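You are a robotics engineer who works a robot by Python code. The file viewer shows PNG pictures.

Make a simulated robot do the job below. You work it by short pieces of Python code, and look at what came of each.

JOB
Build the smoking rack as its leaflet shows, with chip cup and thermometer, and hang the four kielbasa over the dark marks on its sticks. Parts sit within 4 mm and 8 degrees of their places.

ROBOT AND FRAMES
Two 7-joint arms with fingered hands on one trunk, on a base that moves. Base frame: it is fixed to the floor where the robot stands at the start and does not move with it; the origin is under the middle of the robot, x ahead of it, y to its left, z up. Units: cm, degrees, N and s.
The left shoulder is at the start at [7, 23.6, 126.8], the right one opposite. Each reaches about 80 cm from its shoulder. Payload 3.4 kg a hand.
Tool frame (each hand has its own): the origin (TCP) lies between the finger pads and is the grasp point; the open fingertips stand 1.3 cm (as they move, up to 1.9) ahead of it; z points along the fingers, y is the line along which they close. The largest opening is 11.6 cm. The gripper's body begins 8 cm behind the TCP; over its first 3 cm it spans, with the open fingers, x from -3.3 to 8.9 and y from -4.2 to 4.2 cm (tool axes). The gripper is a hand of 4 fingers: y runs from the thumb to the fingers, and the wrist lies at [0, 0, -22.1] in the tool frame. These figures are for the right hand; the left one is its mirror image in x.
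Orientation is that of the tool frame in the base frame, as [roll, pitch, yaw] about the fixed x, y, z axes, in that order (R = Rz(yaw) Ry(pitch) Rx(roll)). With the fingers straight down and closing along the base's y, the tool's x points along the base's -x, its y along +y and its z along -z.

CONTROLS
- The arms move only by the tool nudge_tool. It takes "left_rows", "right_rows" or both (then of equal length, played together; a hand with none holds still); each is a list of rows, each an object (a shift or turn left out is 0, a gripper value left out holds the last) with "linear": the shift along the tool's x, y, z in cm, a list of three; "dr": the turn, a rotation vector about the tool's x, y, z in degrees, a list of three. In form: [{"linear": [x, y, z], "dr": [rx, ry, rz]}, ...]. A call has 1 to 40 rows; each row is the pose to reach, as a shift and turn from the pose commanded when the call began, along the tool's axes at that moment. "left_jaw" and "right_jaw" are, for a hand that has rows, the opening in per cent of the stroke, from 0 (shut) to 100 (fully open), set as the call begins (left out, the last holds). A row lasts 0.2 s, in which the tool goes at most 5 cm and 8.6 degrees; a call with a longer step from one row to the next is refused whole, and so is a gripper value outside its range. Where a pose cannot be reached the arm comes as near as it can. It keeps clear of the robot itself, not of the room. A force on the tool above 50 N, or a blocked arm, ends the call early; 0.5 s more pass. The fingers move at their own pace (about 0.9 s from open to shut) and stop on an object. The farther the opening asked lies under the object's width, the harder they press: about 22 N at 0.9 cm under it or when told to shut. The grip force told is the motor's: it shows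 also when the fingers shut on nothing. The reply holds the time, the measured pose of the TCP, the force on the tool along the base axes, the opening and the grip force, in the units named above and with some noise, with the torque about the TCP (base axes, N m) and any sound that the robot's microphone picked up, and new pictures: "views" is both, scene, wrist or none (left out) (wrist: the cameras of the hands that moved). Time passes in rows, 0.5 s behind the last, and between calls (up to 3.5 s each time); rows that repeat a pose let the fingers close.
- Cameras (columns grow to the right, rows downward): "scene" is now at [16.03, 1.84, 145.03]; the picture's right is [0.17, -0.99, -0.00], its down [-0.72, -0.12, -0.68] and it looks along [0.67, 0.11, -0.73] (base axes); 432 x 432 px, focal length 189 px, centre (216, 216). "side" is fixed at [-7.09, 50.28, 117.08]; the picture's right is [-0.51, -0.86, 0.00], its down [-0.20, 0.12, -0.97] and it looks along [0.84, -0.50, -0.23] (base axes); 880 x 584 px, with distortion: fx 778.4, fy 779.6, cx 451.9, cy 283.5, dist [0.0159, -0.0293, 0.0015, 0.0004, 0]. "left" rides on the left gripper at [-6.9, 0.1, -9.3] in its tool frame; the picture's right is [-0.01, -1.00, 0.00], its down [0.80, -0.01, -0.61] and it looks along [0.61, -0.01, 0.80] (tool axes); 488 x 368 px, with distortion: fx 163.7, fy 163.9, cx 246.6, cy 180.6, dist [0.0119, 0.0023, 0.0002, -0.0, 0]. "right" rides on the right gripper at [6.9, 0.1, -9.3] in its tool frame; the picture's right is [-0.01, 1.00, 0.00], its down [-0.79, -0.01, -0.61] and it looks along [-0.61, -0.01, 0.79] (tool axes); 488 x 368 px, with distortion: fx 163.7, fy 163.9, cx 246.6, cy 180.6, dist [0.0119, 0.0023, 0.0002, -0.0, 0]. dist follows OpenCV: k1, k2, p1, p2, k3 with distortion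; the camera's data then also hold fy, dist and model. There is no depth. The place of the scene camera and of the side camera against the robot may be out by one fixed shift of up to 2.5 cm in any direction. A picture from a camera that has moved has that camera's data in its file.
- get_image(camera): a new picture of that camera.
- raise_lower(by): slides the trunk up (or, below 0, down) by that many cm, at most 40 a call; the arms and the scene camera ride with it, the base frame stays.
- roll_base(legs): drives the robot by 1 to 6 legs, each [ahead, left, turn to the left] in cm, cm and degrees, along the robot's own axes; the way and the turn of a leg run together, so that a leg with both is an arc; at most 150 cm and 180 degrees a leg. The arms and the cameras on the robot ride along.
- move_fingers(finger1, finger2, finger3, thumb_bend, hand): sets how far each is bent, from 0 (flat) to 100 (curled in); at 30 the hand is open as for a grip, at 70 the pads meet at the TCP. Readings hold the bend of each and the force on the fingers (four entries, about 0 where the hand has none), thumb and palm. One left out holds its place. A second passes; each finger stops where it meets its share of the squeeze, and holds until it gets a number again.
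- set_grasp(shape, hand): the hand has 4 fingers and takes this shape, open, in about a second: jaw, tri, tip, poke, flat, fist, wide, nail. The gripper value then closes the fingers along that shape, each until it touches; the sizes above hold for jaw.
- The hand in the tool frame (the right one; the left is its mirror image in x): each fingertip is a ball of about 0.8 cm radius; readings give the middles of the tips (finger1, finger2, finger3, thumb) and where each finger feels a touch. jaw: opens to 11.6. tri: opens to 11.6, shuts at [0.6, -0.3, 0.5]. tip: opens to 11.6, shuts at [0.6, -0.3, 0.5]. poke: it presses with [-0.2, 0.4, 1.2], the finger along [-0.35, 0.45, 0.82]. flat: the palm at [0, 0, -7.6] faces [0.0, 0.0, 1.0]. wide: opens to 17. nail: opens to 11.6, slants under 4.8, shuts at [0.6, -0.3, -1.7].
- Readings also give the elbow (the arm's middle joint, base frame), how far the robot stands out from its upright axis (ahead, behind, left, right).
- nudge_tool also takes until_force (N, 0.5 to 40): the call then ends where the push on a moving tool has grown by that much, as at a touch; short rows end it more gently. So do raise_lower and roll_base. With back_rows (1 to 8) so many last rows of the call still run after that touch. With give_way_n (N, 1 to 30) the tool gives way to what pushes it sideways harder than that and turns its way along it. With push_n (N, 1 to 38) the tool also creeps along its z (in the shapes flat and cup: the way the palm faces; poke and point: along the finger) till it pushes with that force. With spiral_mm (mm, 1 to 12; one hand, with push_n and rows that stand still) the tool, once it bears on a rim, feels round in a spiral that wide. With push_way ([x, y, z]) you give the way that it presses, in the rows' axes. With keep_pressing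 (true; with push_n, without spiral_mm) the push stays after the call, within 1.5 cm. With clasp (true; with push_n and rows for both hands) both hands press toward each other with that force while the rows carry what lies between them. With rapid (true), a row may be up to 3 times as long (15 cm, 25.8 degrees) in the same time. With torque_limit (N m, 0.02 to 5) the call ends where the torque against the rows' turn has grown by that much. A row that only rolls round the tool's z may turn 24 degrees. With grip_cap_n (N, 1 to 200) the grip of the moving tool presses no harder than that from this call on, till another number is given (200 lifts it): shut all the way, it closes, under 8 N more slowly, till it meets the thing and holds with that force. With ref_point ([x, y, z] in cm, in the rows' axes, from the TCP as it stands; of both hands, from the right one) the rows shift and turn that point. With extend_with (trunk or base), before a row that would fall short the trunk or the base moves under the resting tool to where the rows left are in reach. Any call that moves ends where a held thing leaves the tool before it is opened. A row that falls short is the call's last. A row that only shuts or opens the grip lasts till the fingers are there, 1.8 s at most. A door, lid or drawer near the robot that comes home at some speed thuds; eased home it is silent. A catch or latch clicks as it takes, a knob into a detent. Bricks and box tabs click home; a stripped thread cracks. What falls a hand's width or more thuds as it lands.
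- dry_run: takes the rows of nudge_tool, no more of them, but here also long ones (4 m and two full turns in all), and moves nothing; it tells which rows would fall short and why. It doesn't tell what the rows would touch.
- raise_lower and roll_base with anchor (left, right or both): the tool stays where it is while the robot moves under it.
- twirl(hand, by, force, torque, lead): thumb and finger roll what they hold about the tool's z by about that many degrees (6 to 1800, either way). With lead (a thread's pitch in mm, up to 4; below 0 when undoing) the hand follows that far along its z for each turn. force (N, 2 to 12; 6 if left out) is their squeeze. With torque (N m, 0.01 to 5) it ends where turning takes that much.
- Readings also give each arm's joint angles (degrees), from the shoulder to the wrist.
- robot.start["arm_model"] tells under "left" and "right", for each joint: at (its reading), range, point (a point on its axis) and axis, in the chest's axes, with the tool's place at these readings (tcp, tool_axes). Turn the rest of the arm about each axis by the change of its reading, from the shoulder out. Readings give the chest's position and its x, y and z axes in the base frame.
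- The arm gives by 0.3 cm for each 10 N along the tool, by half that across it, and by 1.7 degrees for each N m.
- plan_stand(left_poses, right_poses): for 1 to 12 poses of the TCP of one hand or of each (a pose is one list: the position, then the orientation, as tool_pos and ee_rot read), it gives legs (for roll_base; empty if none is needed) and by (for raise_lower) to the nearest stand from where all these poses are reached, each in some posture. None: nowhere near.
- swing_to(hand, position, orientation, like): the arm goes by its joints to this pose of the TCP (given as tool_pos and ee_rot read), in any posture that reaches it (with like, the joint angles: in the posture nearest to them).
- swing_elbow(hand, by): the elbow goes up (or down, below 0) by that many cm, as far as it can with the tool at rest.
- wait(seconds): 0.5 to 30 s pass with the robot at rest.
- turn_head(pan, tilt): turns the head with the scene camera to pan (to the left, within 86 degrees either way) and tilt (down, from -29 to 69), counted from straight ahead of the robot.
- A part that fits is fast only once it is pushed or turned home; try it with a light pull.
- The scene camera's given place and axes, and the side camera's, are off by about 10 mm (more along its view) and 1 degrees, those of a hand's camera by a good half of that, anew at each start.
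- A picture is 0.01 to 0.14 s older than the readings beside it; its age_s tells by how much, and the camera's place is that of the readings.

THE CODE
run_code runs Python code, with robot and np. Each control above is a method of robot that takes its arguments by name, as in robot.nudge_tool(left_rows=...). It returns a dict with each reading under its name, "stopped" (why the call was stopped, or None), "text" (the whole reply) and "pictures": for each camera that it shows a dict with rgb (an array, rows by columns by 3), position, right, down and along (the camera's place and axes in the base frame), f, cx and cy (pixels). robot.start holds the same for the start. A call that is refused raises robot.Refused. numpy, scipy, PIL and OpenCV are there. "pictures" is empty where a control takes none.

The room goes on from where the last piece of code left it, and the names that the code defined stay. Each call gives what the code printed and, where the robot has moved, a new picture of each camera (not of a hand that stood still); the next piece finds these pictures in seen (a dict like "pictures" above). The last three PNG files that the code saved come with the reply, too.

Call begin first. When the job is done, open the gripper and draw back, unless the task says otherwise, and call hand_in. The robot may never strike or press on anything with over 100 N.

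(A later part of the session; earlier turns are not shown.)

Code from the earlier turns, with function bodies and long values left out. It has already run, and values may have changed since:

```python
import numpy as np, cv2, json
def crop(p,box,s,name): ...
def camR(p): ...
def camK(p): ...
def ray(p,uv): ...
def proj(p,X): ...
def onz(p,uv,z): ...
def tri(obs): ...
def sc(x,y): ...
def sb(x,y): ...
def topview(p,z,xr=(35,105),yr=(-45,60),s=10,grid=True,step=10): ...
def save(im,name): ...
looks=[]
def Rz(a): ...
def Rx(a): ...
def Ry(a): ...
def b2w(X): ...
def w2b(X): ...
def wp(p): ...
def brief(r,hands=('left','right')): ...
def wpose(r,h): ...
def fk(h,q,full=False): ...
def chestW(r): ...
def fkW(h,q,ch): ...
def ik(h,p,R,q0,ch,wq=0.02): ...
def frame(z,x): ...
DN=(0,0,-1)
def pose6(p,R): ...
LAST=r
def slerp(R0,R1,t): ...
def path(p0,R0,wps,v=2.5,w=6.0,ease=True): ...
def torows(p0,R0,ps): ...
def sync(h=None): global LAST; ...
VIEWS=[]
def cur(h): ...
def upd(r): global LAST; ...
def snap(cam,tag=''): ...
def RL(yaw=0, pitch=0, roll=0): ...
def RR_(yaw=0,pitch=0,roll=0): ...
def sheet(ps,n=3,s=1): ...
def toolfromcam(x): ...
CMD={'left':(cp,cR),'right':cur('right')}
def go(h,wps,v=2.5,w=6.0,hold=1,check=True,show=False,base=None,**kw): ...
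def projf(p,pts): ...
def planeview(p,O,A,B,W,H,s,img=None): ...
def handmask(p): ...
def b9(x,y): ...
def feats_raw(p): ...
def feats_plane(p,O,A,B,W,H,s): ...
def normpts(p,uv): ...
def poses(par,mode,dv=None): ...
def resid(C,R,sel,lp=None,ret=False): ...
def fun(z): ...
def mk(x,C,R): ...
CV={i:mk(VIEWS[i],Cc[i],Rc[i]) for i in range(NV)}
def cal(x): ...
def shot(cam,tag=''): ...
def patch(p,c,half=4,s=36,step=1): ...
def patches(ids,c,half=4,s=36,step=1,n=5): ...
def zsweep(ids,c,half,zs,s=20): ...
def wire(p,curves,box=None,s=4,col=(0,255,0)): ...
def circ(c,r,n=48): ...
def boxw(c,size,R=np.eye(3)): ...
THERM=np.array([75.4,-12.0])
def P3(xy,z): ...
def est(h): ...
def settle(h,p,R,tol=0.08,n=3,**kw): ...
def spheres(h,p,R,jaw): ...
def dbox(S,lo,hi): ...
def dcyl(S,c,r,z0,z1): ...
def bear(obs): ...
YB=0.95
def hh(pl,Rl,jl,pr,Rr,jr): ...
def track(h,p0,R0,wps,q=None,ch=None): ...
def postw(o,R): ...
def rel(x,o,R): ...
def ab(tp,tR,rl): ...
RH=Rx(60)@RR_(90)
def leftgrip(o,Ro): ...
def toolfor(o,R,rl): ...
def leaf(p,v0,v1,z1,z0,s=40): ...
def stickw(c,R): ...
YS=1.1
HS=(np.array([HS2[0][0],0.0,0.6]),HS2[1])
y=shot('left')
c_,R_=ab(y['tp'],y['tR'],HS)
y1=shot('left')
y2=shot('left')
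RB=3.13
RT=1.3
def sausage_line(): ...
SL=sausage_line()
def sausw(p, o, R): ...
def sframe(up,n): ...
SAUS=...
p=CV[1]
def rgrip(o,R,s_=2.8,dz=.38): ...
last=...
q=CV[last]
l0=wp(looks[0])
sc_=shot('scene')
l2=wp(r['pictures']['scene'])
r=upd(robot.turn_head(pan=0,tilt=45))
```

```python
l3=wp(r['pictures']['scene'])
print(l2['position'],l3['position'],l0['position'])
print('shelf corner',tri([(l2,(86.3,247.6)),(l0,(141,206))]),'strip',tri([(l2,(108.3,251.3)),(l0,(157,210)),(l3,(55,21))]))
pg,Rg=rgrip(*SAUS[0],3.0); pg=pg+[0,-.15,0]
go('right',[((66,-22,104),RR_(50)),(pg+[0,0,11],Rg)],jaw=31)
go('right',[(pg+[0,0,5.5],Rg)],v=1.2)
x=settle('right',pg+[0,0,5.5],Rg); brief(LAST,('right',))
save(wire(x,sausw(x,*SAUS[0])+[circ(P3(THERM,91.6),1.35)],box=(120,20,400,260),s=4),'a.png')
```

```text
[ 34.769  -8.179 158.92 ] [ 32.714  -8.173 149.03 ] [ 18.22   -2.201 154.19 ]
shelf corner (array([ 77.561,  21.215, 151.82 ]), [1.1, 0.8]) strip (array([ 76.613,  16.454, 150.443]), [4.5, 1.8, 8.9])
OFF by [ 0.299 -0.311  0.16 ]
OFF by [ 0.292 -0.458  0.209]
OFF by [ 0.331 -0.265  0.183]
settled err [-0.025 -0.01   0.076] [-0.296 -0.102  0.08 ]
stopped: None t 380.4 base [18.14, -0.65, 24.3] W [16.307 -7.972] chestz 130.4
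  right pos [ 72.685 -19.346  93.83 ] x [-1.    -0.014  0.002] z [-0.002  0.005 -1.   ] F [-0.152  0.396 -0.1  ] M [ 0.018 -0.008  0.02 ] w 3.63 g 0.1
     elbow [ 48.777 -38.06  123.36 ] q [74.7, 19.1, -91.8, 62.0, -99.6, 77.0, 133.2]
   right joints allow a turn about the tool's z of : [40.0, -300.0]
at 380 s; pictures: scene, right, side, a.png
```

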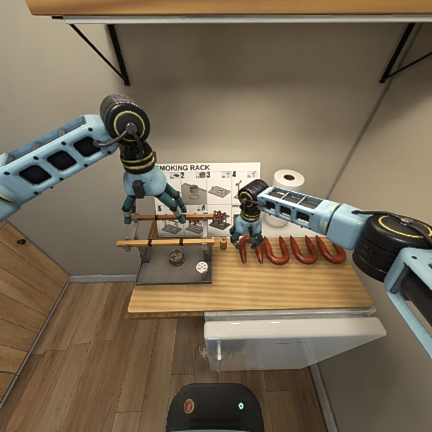

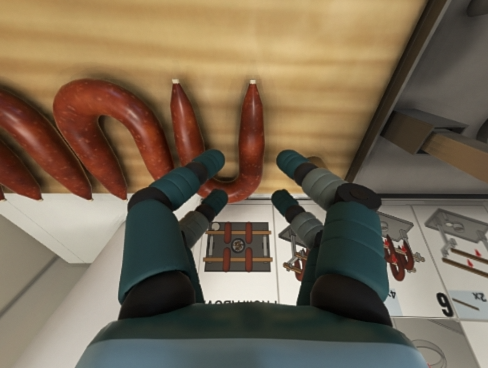

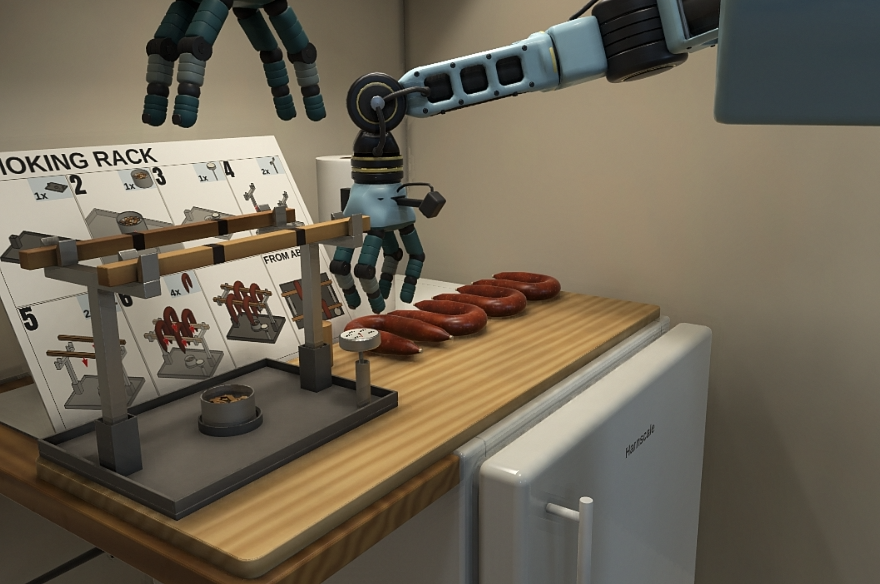

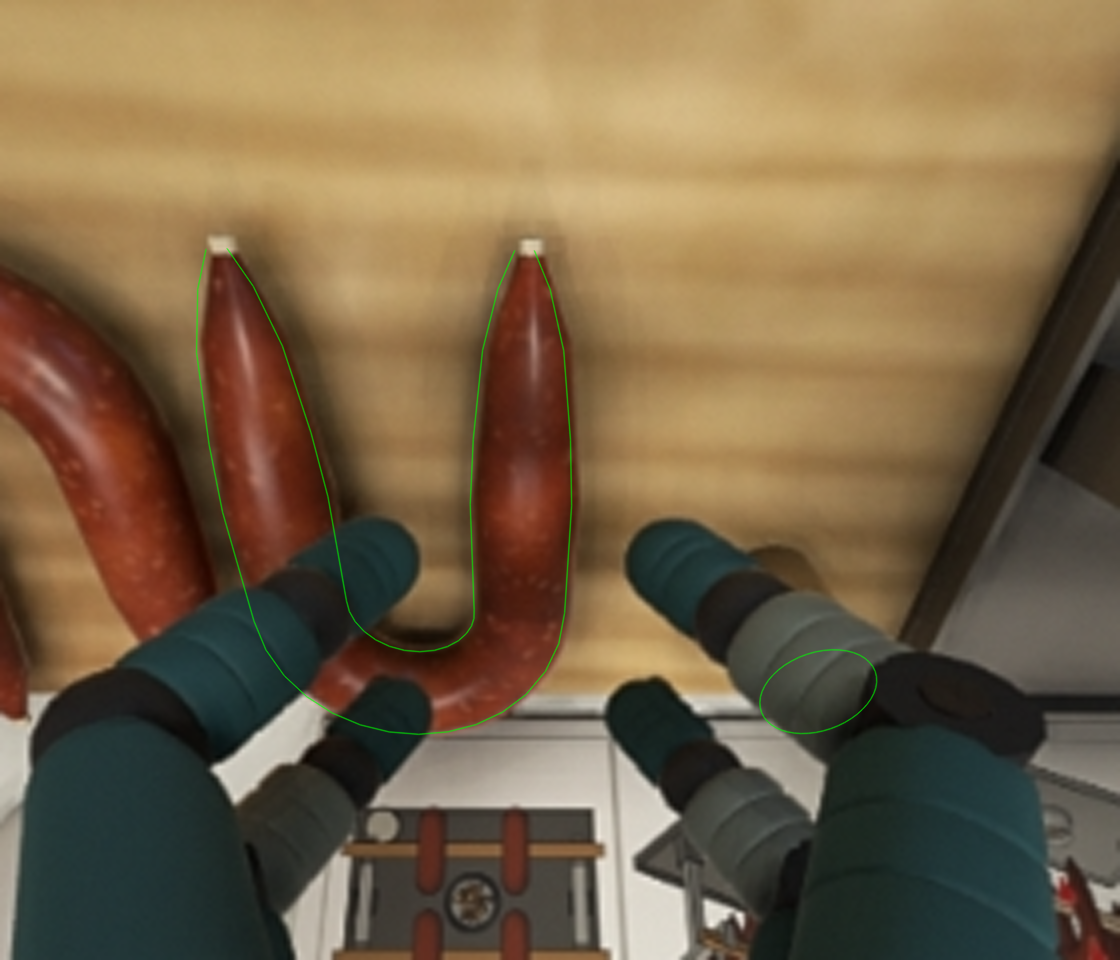

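```python
_settle=settle
def settle(h,p,R,**kw):
    x=_settle(h,p,R,**kw); CMD[h]=(x['tp'].copy(),x['tR'].copy()); return x
CMD['right']=(x['tp'].copy(),x['tR'].copy())
def grab_sausage(pg,Rg,o,R):
    r=go('right',[(pg,Rg)],v=.4,until_force=2.5,show=True)
    assert cur('right')[0][2]<88.7
    x0=shot('right'); H=rel(x0,o,R)
    r=go('right',[(None,None)],hold=8,jaw=8,grip_cap_n=9,show=True); print(r['right_finger forces'],r['right_fingertips'])
    xg=shot('right')
    assert min(np.array(r['right_finger forces'])[[0,1,2,4]])>3
    r=go('right',[(CMD['right'][0]+[0,-.2,3],None)],v=.5,hold=3,show=True)
    x=shot('right')
    save(np.hstack([wire(q,sausw(q,*ab(q['tp'],q['tR'],H)),box=(130,40,370,260),s=3) for q in (xg,x)]),'a.png')
    s=shot('side');save(wire(s,sausw(s,*ab(x['tp'],x['tR'],H)),s=6),'b.png')
    return H
HR=grab_sausage(pg,Rg,SAUS[0][0]+[0,.08,0],SAUS[0][1]); print(HR)
```

```text
stopped: None t 383.7 base [18.14, -0.65, 24.3] W [16.307 -7.972] chestz 130.4
  right pos [ 72.603 -19.31   88.46 ] x [-1.    -0.014  0.002] z [-0.002 -0.002 -1.   ] F [0.447 0.02  1.   ] M [ 0.041 -0.007 -0.02 ] w 3.63 g 0.2
     elbow [ 48.362 -35.5   120.94 ] q [69.7, 14.3, -93.3, 52.6, -101.2, 71.8, 129.7]
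   right joints allow a turn about the tool's z of : [40.0, -300.0]
stopped: None t 386.0 base [18.14, -0.65, 24.3] W [16.307 -7.972] chestz 130.4
  right pos [ 72.616 -19.305  88.43 ] x [-1.    -0.014  0.002] z [-0.002 -0.002 -1.   ] F [ 0.314 -1.016  0.4  ] M [0.022 0.001 0.   ] w 2.64 g 9.4
     elbow [ 48.844 -35.572 120.82 ] q [69.7, 14.3, -93.3, 52.6, -101.3, 71.7, 129.8]
   left_mean force : [-0.11, -0.1, 0.01]
   right_mean force : [0.0, 0.0, 0.36]
   right_touch : [[1.92, 1.34, 0.41], [-1.86, 1.34, 0.35], [-1.9, -1.3, 0.41], [1.92, -1.27, 0.27]]
   right joints allow a turn about the tool's z of : [40.0, -300.0]
[5.6, 6.1, 6.0, 0.0, 5.8, 0.0] [[1.91, 1.95, 0.42], [-1.91, 1.91, 0.4], [-1.87, -1.94, 0.42], [1.8, -1.94, 0.31]]
stopped: None t 388.1 base [18.14, -0.65, 24.3] W [16.307 -7.972] chestz 130.4
  right pos [ 72.668 -19.557  91.4  ] x [-1.    -0.014  0.002] z [-0.002 -0.002 -1.   ] F [ 0.751  0.213 -1.1  ] M [ 0.016  0.037 -0.01 ] w 2.64 g 8.7
     elbow [ 48.802 -37.315 122.41 ] q [72.5, 17.5, -92.5, 58.6, -100.6, 74.8, 131.9]
   left_mean force : [0.02, -0.32, 0.04]
   right_mean force : [0.13, -0.24, -1.11]
   right_touch : [[1.92, 1.3, 0.34], [-1.98, 1.33, 0.45], [-1.88, -1.25, 0.43], [1.91, -1.31, 0.31]]
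   right joints allow a turn about the tool's z of : [40.0, -300.0]
(array([-2.972, -2.894,  0.397]), array([[ 0.002,  0.003, -1.   ],
       [ 1.   , -0.003,  0.002],
       [-0.003, -1.   , -0.003]]))
at 388 s; pictures: scene, right, side, a.png, b.png
```

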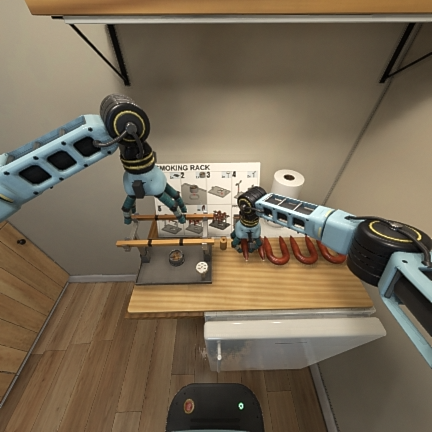

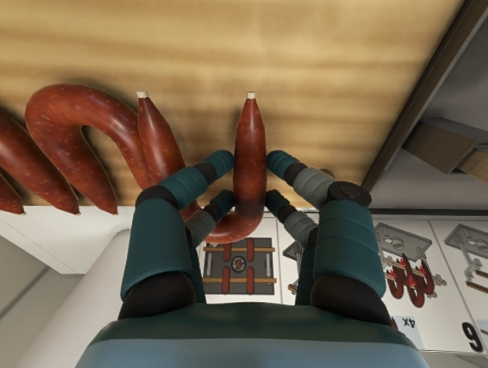

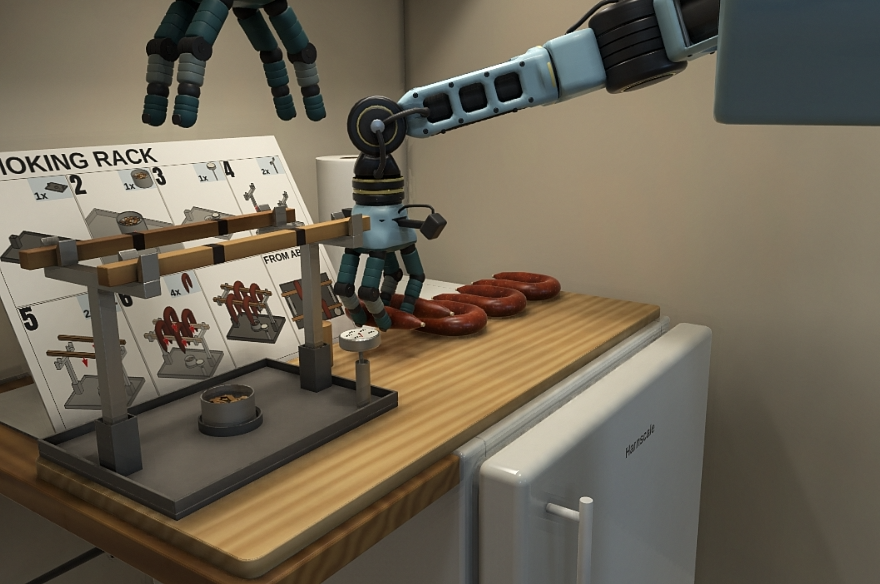

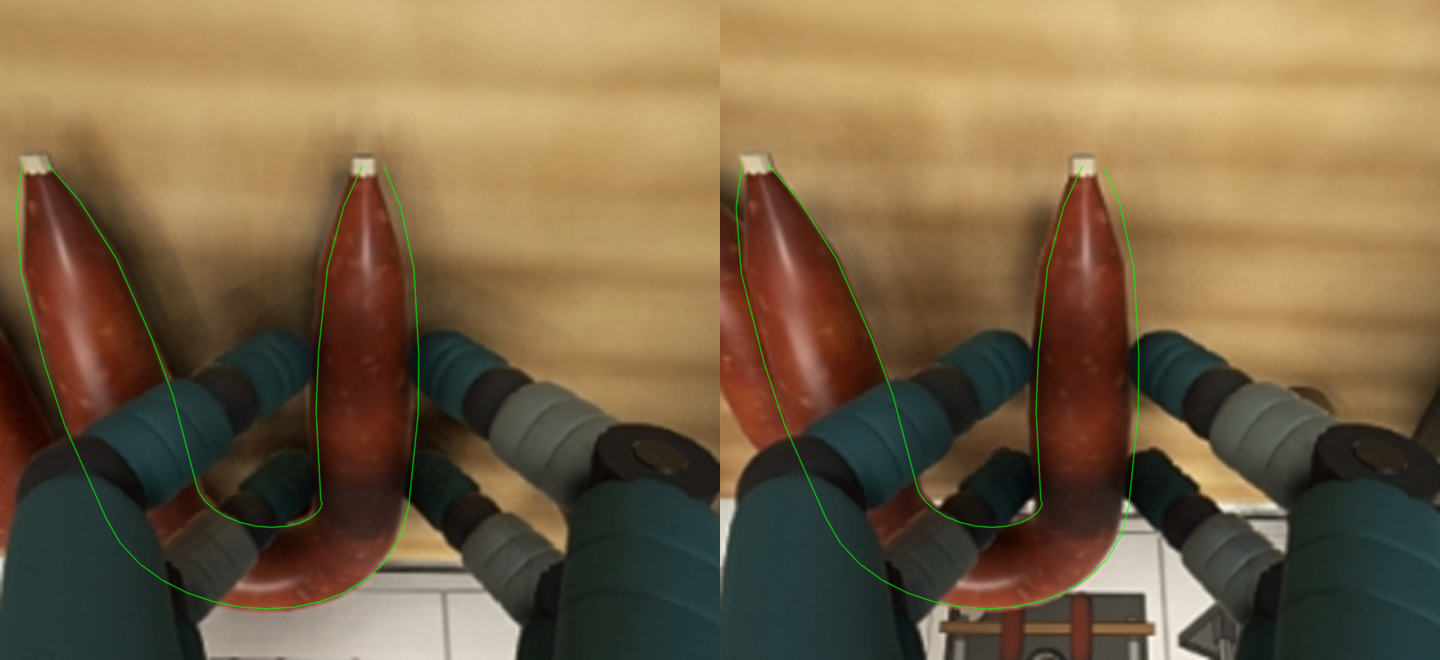

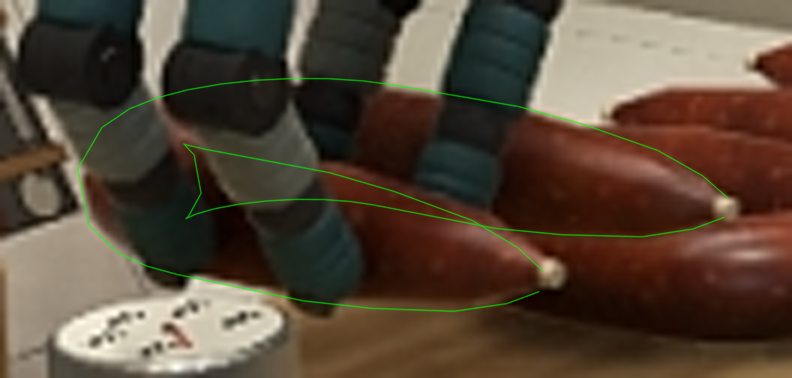

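```python
HR=(HR[0]+[0,-.18,0.05],HR[1])
PH2=np.array([58.5,-18,108.])
def lgrip(o,R):
    xa=R[:,0]*(-1 if R[0,0]>0 else 1)
    return o+R[:,2]*(2.49+.4),frame(-R[:,2],xa)
def present(HR):
    r=go('right',[(PH2,RH)],v=2,w=5,show=True);print('outer v',-7.97-r['stands out'][3])
    tp,tR,x=est('right'); o,Ro=ab(tp,tR,HR); print(o,Ro)
    pl,Rl=lgrip(o,Ro)
    go('left',[(pl-Rl[:,2]*7.5,Rl)],jaw=42,v=2,w=5)
    go('left',[(pl-Rl[:,2]*5.5,Rl)],v=1)
    y=settle('left',pl-Rl[:,2]*5.5,Rl); brief(LAST,('left',))
    s=shot('side');x=shot('right')
    save(np.hstack([wire(y,sausw(y,o,Ro),box=(150,40,350,280),s=3.5),wire(x,sausw(x,o,Ro),box=(120,40,380,280),s=3.5)]),'a.png');save(wire(s,sausw(s,o,Ro),s=5),'b.png')
    return o,Ro
go('right',[((72,-22,97),None),((66,-25,103),RR_(30))],v=1.8,w=5,hold=0)
go('right',[((62,-25,106),RR_(90))],v=2,w=5,hold=0)
o,Ro=present(HR)
```

```text
stopped: None t 397.3 base [18.14, -0.65, 24.3] W [16.307 -7.972] chestz 130.57
  right pos [ 58.493 -17.811 107.88 ] x [-0.005 -0.501 -0.865] z [ 0.004  0.865 -0.502] F [ 0.315 -0.031 -2.4  ] M [ 0.014  0.081 -0.03 ] w 2.64 g 8.6
     elbow [ 34.633 -55.593 124.56 ] q [58.4, 67.6, -74.7, 112.5, -49.7, 47.5, 17.4]
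   right_touch : [[1.95, 1.32, 0.47], [-1.95, 1.28, 0.39], [-1.87, -1.3, 0.48], [1.88, -1.31, 0.33]]
   right joints allow a turn about the tool's z of : [190.0, -200.0]
outer v -62.769999999999996
[ 61.529 -16.069 110.32 ] [[-1.    -0.     0.003]
 [ 0.002 -0.867  0.499]
 [ 0.002  0.499  0.867]]
settled err [-0.     0.134 -0.121] [-0.052 -0.265 -0.308]
stopped: None t 402.2 base [18.14, -0.65, 24.3] W [16.307 -7.972] chestz 130.57
  left pos [ 61.445 -11.966 117.78 ] x [-1.    -0.003  0.007] z [-0.004 -0.499 -0.867] F [-0.559 -0.517  0.1  ] M [0.004 0.009 0.01 ] w 4.91 g 0.1
     elbow [ 48.88   25.285 127.41 ] q [80.0, 26.4, -67.3, 99.4, -86.4, 81.0, -18.6]
   right_touch : [[1.93, 1.32, 0.41], [-1.94, 1.29, 0.46], [-1.83, -1.34, 0.32], [1.87, -1.15, 0.28]]
   left joints allow a turn about the tool's z of : [150.0, -190.0]
at 402 s; pictures: scene, right, left, side, a.png, b.png
```

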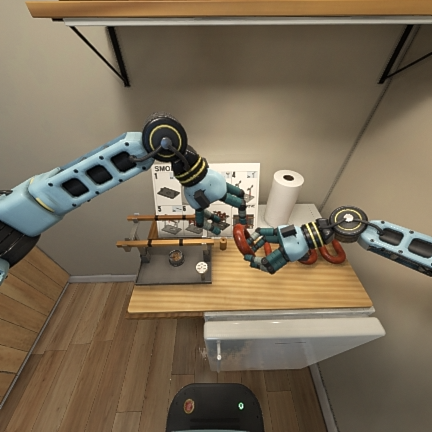

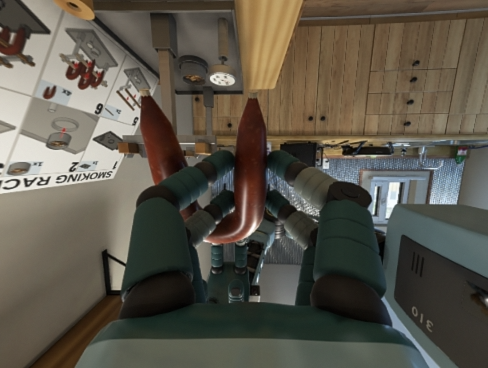

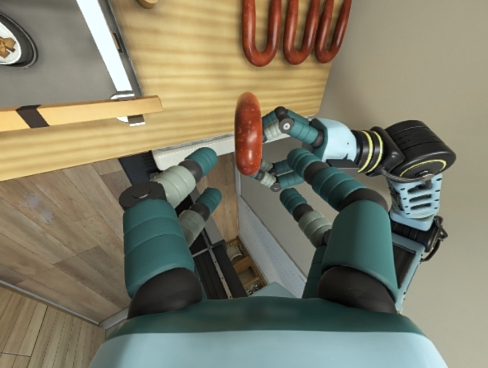

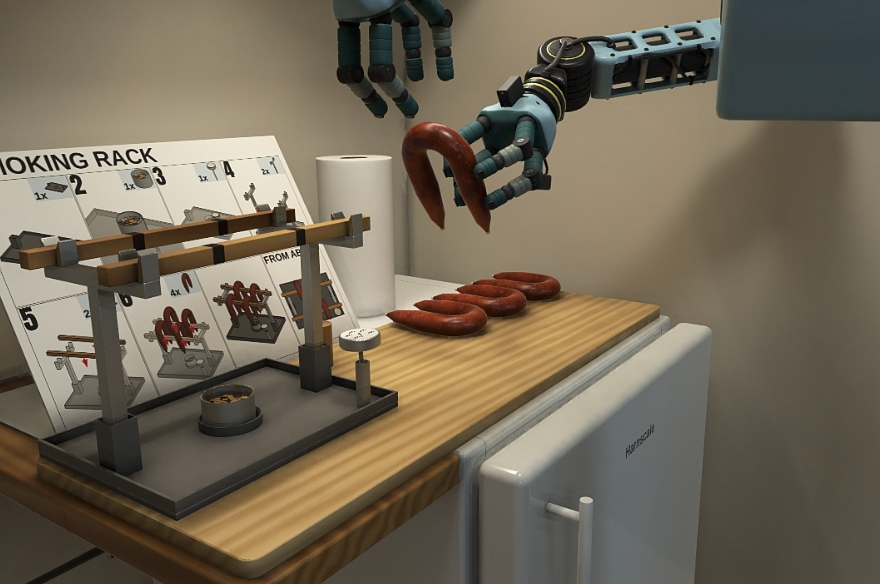

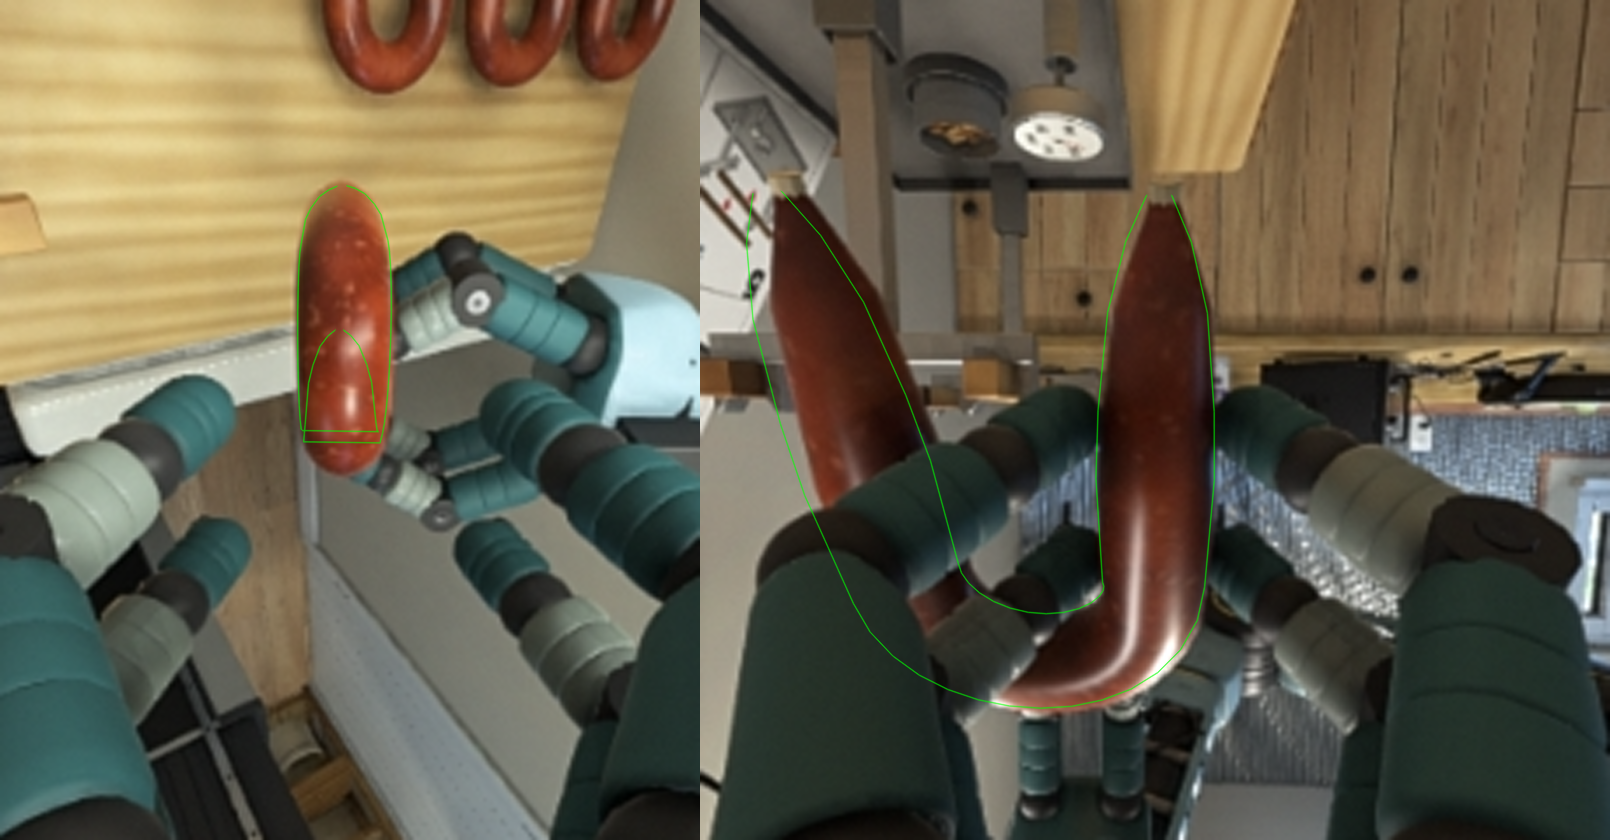

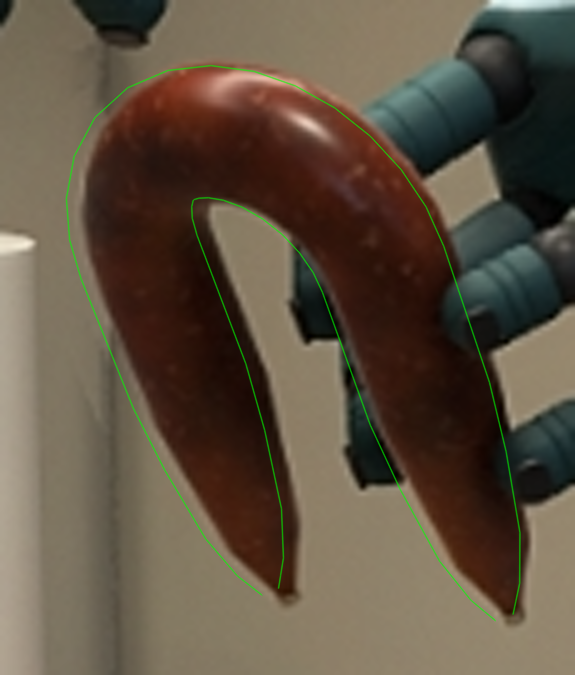

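```python
def take(o,Ro):
    pl,Rl=lgrip(o,Ro)
    go('left',[(pl-Rl[:,2]*2.5,Rl)],v=1,hold=0)
    r=go('left',[(pl,Rl)],v=.5,until_force=3)
    assert not r['stopped']
    y=settle('left',pl,Rl)
    r=go('left',[(None,None)],hold=8,jaw=8,grip_cap_n=10); brief(r); print(r['left_finger forces'],r['right_finger forces'])
    y=shot('left');s=shot('side')
    save(wire(y,sausw(y,o,Ro),box=(150,40,350,280),s=3.5),'a.png');save(wire(s,sausw(s,o,Ro),s=5),'b.png')
    return rel(y,o,Ro)
o=o+[-.17,0,0]
HL=take(o,Ro);print(HL)
```

```text
settled err [ 0.01  -0.058  0.099] [ 0.125 -0.096  0.04 ]
stopped: None t 408.1 base [18.14, -0.65, 24.3] W [16.307 -7.972] chestz 130.61
  left pos [ 61.248 -14.572 112.68 ] x [-1.     0.002  0.003] z [-0.004 -0.502 -0.865] F [-0.457 -0.782 -0.6  ] M [0.012 0.027 0.   ] w 2.48 g 10.3
     elbow [ 48.857  23.609 125.19 ] q [75.9, 23.2, -71.5, 98.0, -91.7, 75.6, -18.8]
  right pos [ 58.433 -17.97  108.01 ] x [-0.005 -0.501 -0.865] z [ 0.004  0.865 -0.502] F [-0.172  0.843 -1.4  ] M [-0.033  0.048  0.01 ] w 2.6 g 9.1
     elbow [ 34.633 -55.593 124.56 ] q [58.5, 67.6, -74.7, 112.5, -49.8, 47.5, 17.6]
   left_mean force : [0.48, -0.6, 0.2]
   left_touch : [[-1.87, 1.33, 0.38], [1.8, 1.19, 0.45], [1.93, -1.36, 0.41], [-1.82, -1.31, 0.37]]
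   right_mean force : [-0.15, 0.47, -1.43]
   right_touch : [[1.91, 1.35, 0.36], [-1.91, 1.45, 0.41], [-1.9, -1.32, 0.4], [1.9, -1.3, 0.31]]
   left joints allow a turn about the tool's z of : [150.0, -190.0]
[7.9, 7.3, 8.1, 0.1, 7.6, 0.1] [6.6, 5.7, 6.6, 0.0, 5.9, 0.0]
(array([-0.019, -0.084,  2.806]), array([[ 1.   ,  0.   ,  0.002],
       [ 0.   , -1.   , -0.002],
       [ 0.002,  0.002, -1.   ]]))
at 408 s; pictures: scene, left, side, a.png, b.png
```

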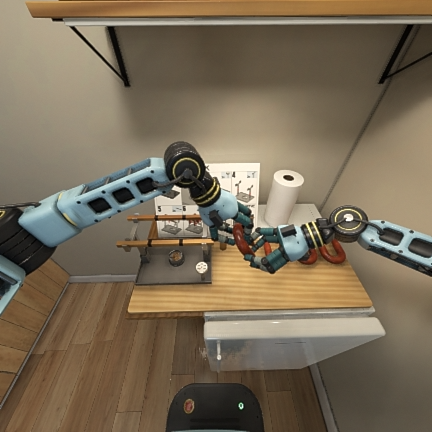

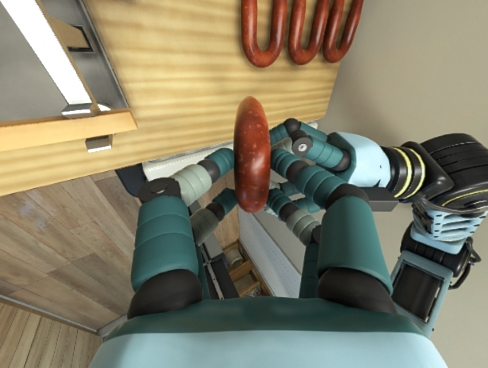

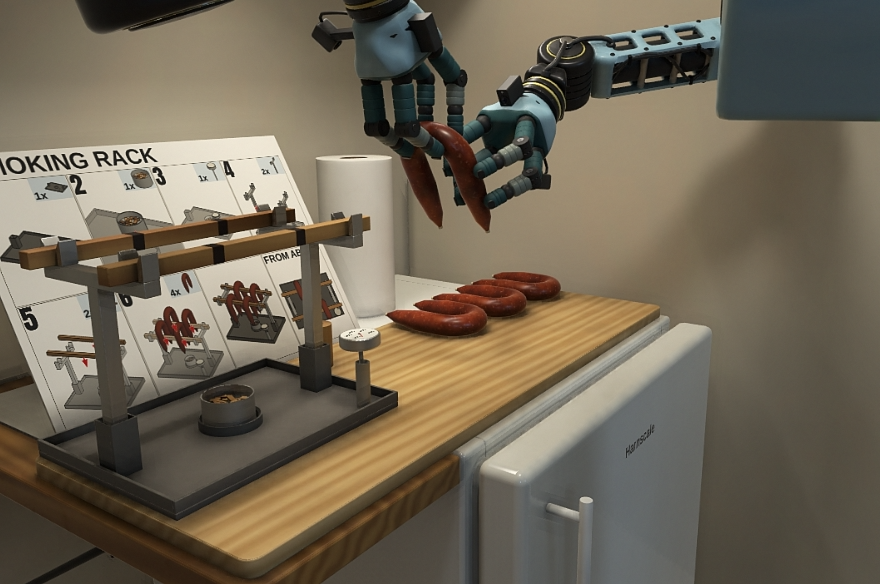

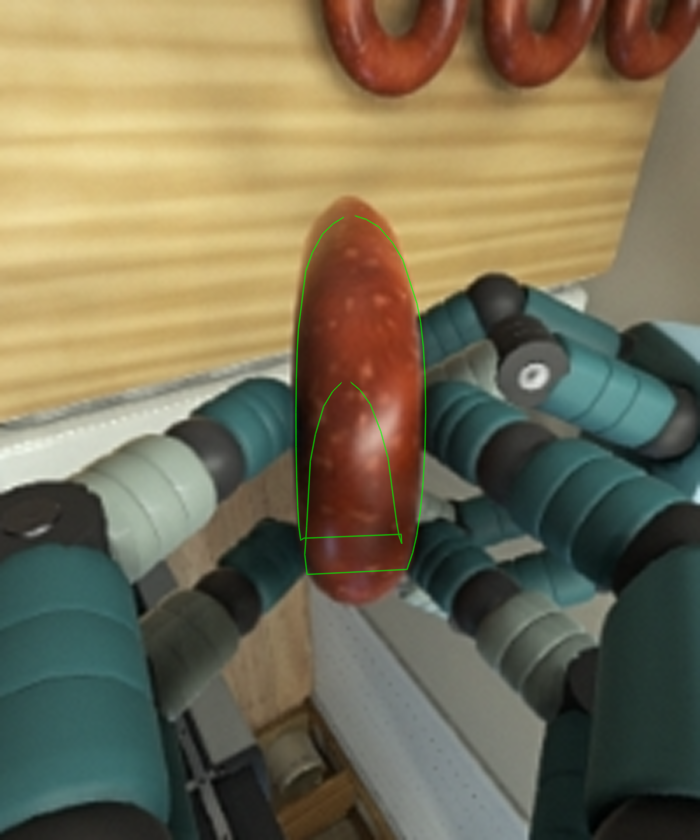

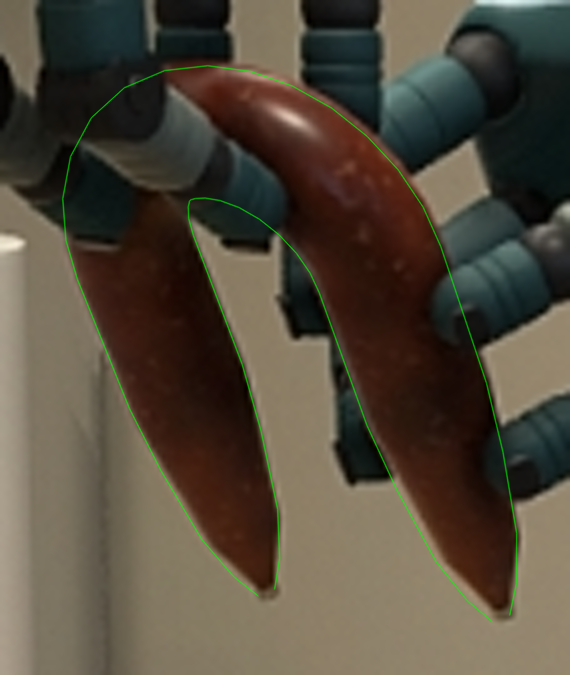

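```python
MARK={'FL':np.array([74.75,10.34]),'FR':np.array([74.87,1.38]),'NL':np.array([64.55,10.08]),'NR':np.array([64.68,1.13])}
def carry(HL,m):
    r=go('right',[(None,None)],hold=4,jaw=36)
    assert r['left_width']>2
    p0=CMD['left'][0]
    r=go('left',[(p0+[0,3.2,1.2],None),(p0+[0,4,5.5],None)],v=1,hold=0,until_force=4); assert not r['stopped']
    Rt_=Rz(YS)@sframe((0,0,1),(0,-1,0)); 
    pt,Rt=toolfor(P3(m,116.6),Rt_,HL)
    if Rt[0,0]>0: Rt_=Rz(180)@Rt_; pt,Rt=toolfor(P3(m,116.6),Rt_,HL)
    go('left',[((p0[0],-10.5,119.6),Rt),(pt,Rt)],v=1.6,w=4,show=True)
    y=settle('left',pt,Rt)
    return pt,Rt,Rt_
def look3(HL,m,extra=[]):
    y=shot('left');s=shot('side');x=shot('right'); o,R=ab(y['tp'],y['tR'],HL); print('sausage',o,R[:,1],R[:,2])
    mk_=boxw(P3(m,104.76),(1.38,1.05,1.38),Rz(YS))
    save(np.hstack([wire(y,sausw(y,o,R)+mk_,box=(170,20,330,240),s=4),wire(x,sausw(x,o,R)+mk_,box=(120,80,340,300),s=4)]),'a.png');save(wire(s,sausw(s,o,R)+mk_,s=4),'b.png')
    return o,R
pt,Rt,Rt_=carry(HL,MARK['FL'])
go('right',[((67,-20,108),RH)],jaw=100)
look3(HL,MARK['FL'])
```

```text
stopped: None t 419.1 base [18.14, -0.65, 24.3] W [16.307 -7.972] chestz 130.37
  left pos [ 74.877  10.459 119.56 ] x [-1.    -0.017  0.   ] z [ 0.    -0.002 -1.   ] F [ 0.823  0.619 -1.9  ] M [-0.026 -0.01  -0.01 ] w 2.44 g 10.3
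     elbow [ 48.536  25.471 134.56 ] q [98.3, 26.9, -81.8, 61.4, -89.1, 103.8, -53.6]
   left_touch : [[-1.91, 1.29, 0.33], [1.88, 1.26, 0.34], [1.87, -1.35, 0.43], [-1.89, -1.2, 0.39]]
   left joints allow a turn about the tool's z of : [110.0, -220.0]
settled err [ 0.096  0.013 -0.04 ] [-0.031  0.276  0.051]
sausage [ 74.65   10.328 116.64 ] [ 0.019 -1.    -0.   ] [-0.005 -0.     1.   ]
at 421 s; pictures: scene, right, left, side, a.png, b.png
```

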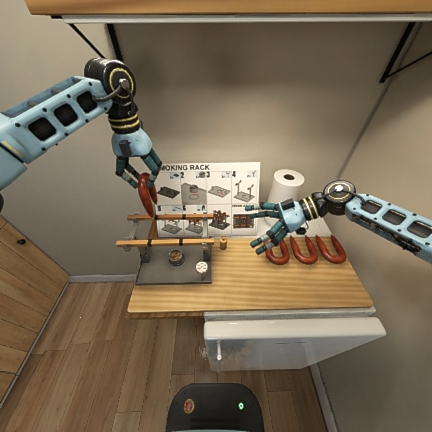

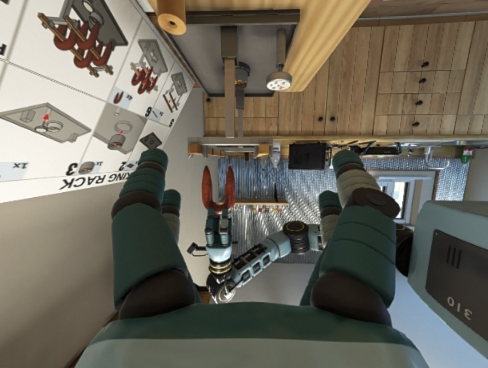

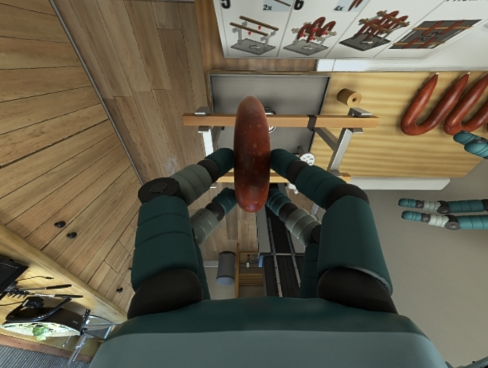

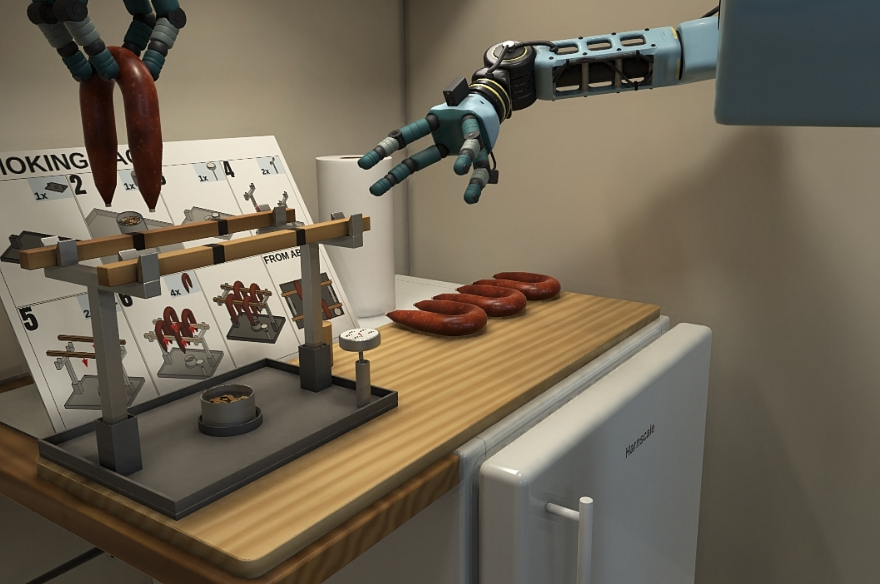

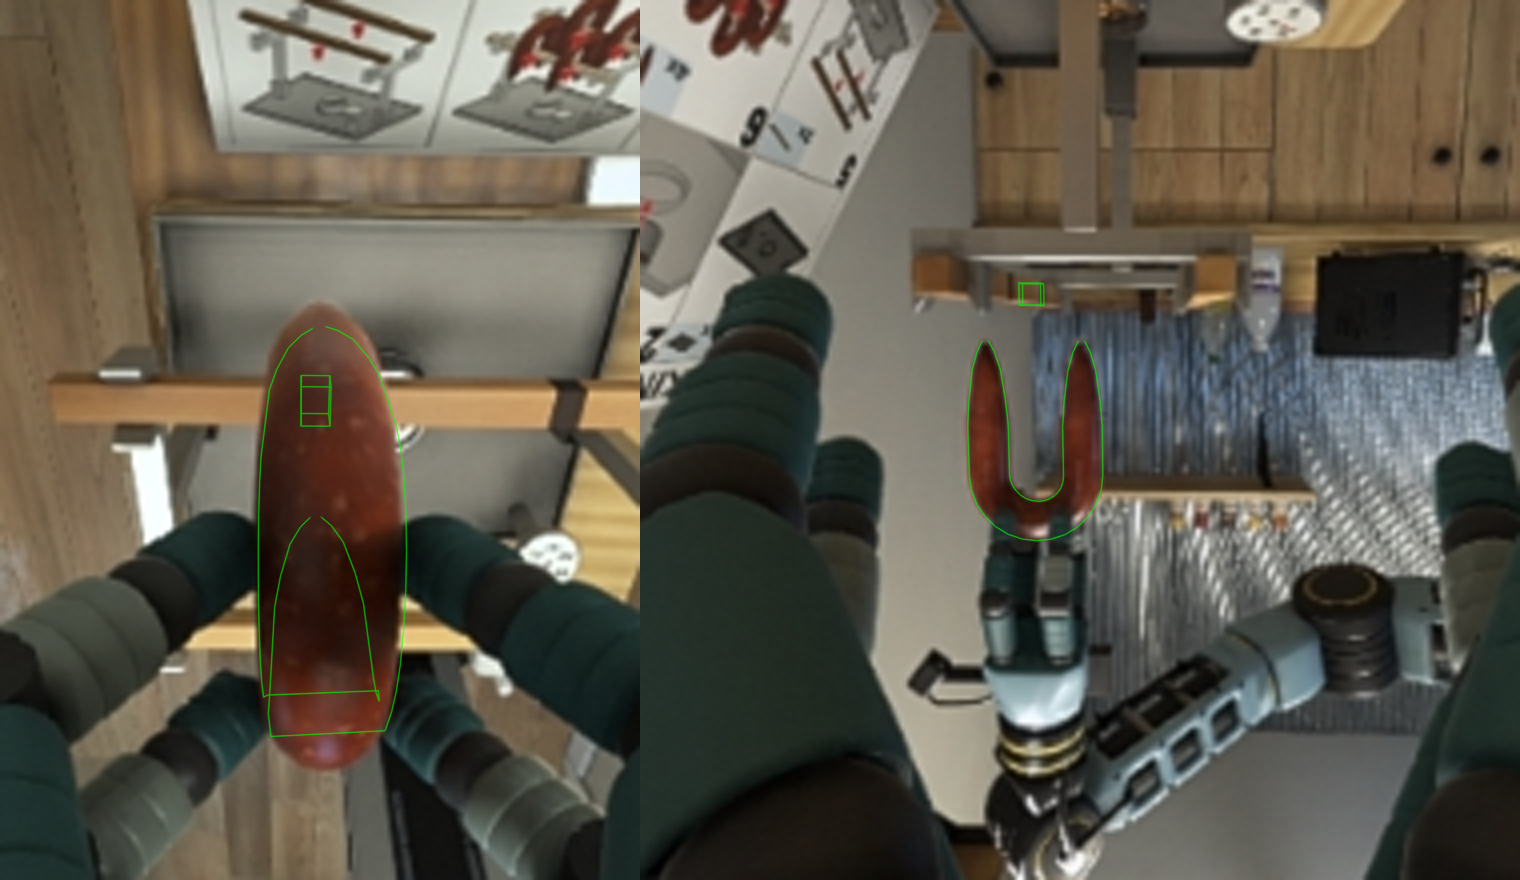

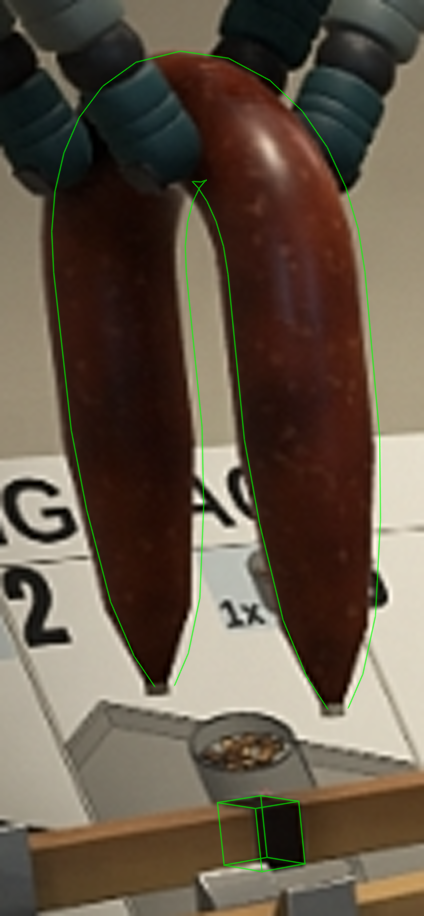

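```python
HL=(HL[0]+[-.05,.07,0],HL[1])
def lower(HL,m,Rt_):
    pt,Rt=toolfor(P3(m,105.0),Rt_,HL)
    r=go('left',[(pt+[0,0,.3],Rt)],v=.6,until_force=3); assert not r['stopped']
    y=settle('left',pt,Rt)
    r=go('left',[(CMD['left'][0]+[0,0,-1.9],None)],v=.12,until_force=2.0,show=True)
    return look3(HL,m)
o,R=lower(HL,MARK['FL'],Rt_)
```

```text
settled err [ 0.01  -0.002 -0.054] [ 0.146 -0.027  0.088]
stopped: stopped in row 13 (left hand): the force on the tool changed by as much as was asked; the commanded pose now lies on the row's line, as far along as the tool got t 430.1 base [18.14, -0.65, 24.3] W [16.307 -7.972] chestz 130.37
  left pos [ 74.587  10.544 106.61 ] x [-1.    -0.019  0.003] z [-0.003 -0.005 -1.   ] F [-0.569 -0.294 -0.6  ] M [ 0.009 -0.004 -0.01 ] w 2.48 g 9.6
     elbow [ 48.213  26.983 129.08 ] q [85.9, 30.3, -85.6, 67.8, -93.9, 90.6, -51.5]
   left_touch : [[-1.92, 1.24, 0.43], [1.88, 1.2, 0.43], [1.93, -1.24, 0.38], [-1.78, -1.29, 0.34]]
   left joints allow a turn about the tool's z of : [120.0, -220.0]
   stopped in row 13 (left hand) : the force on the tool changed by as much as was asked; the commanded pose now lies on the row's line, as far along as the tool got
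sausage [ 74.63   10.464 103.854] [ 0.018 -1.     0.002] [0.001 0.002 1.   ]
at 430 s; pictures: scene, left, side, a.png, b.png
```

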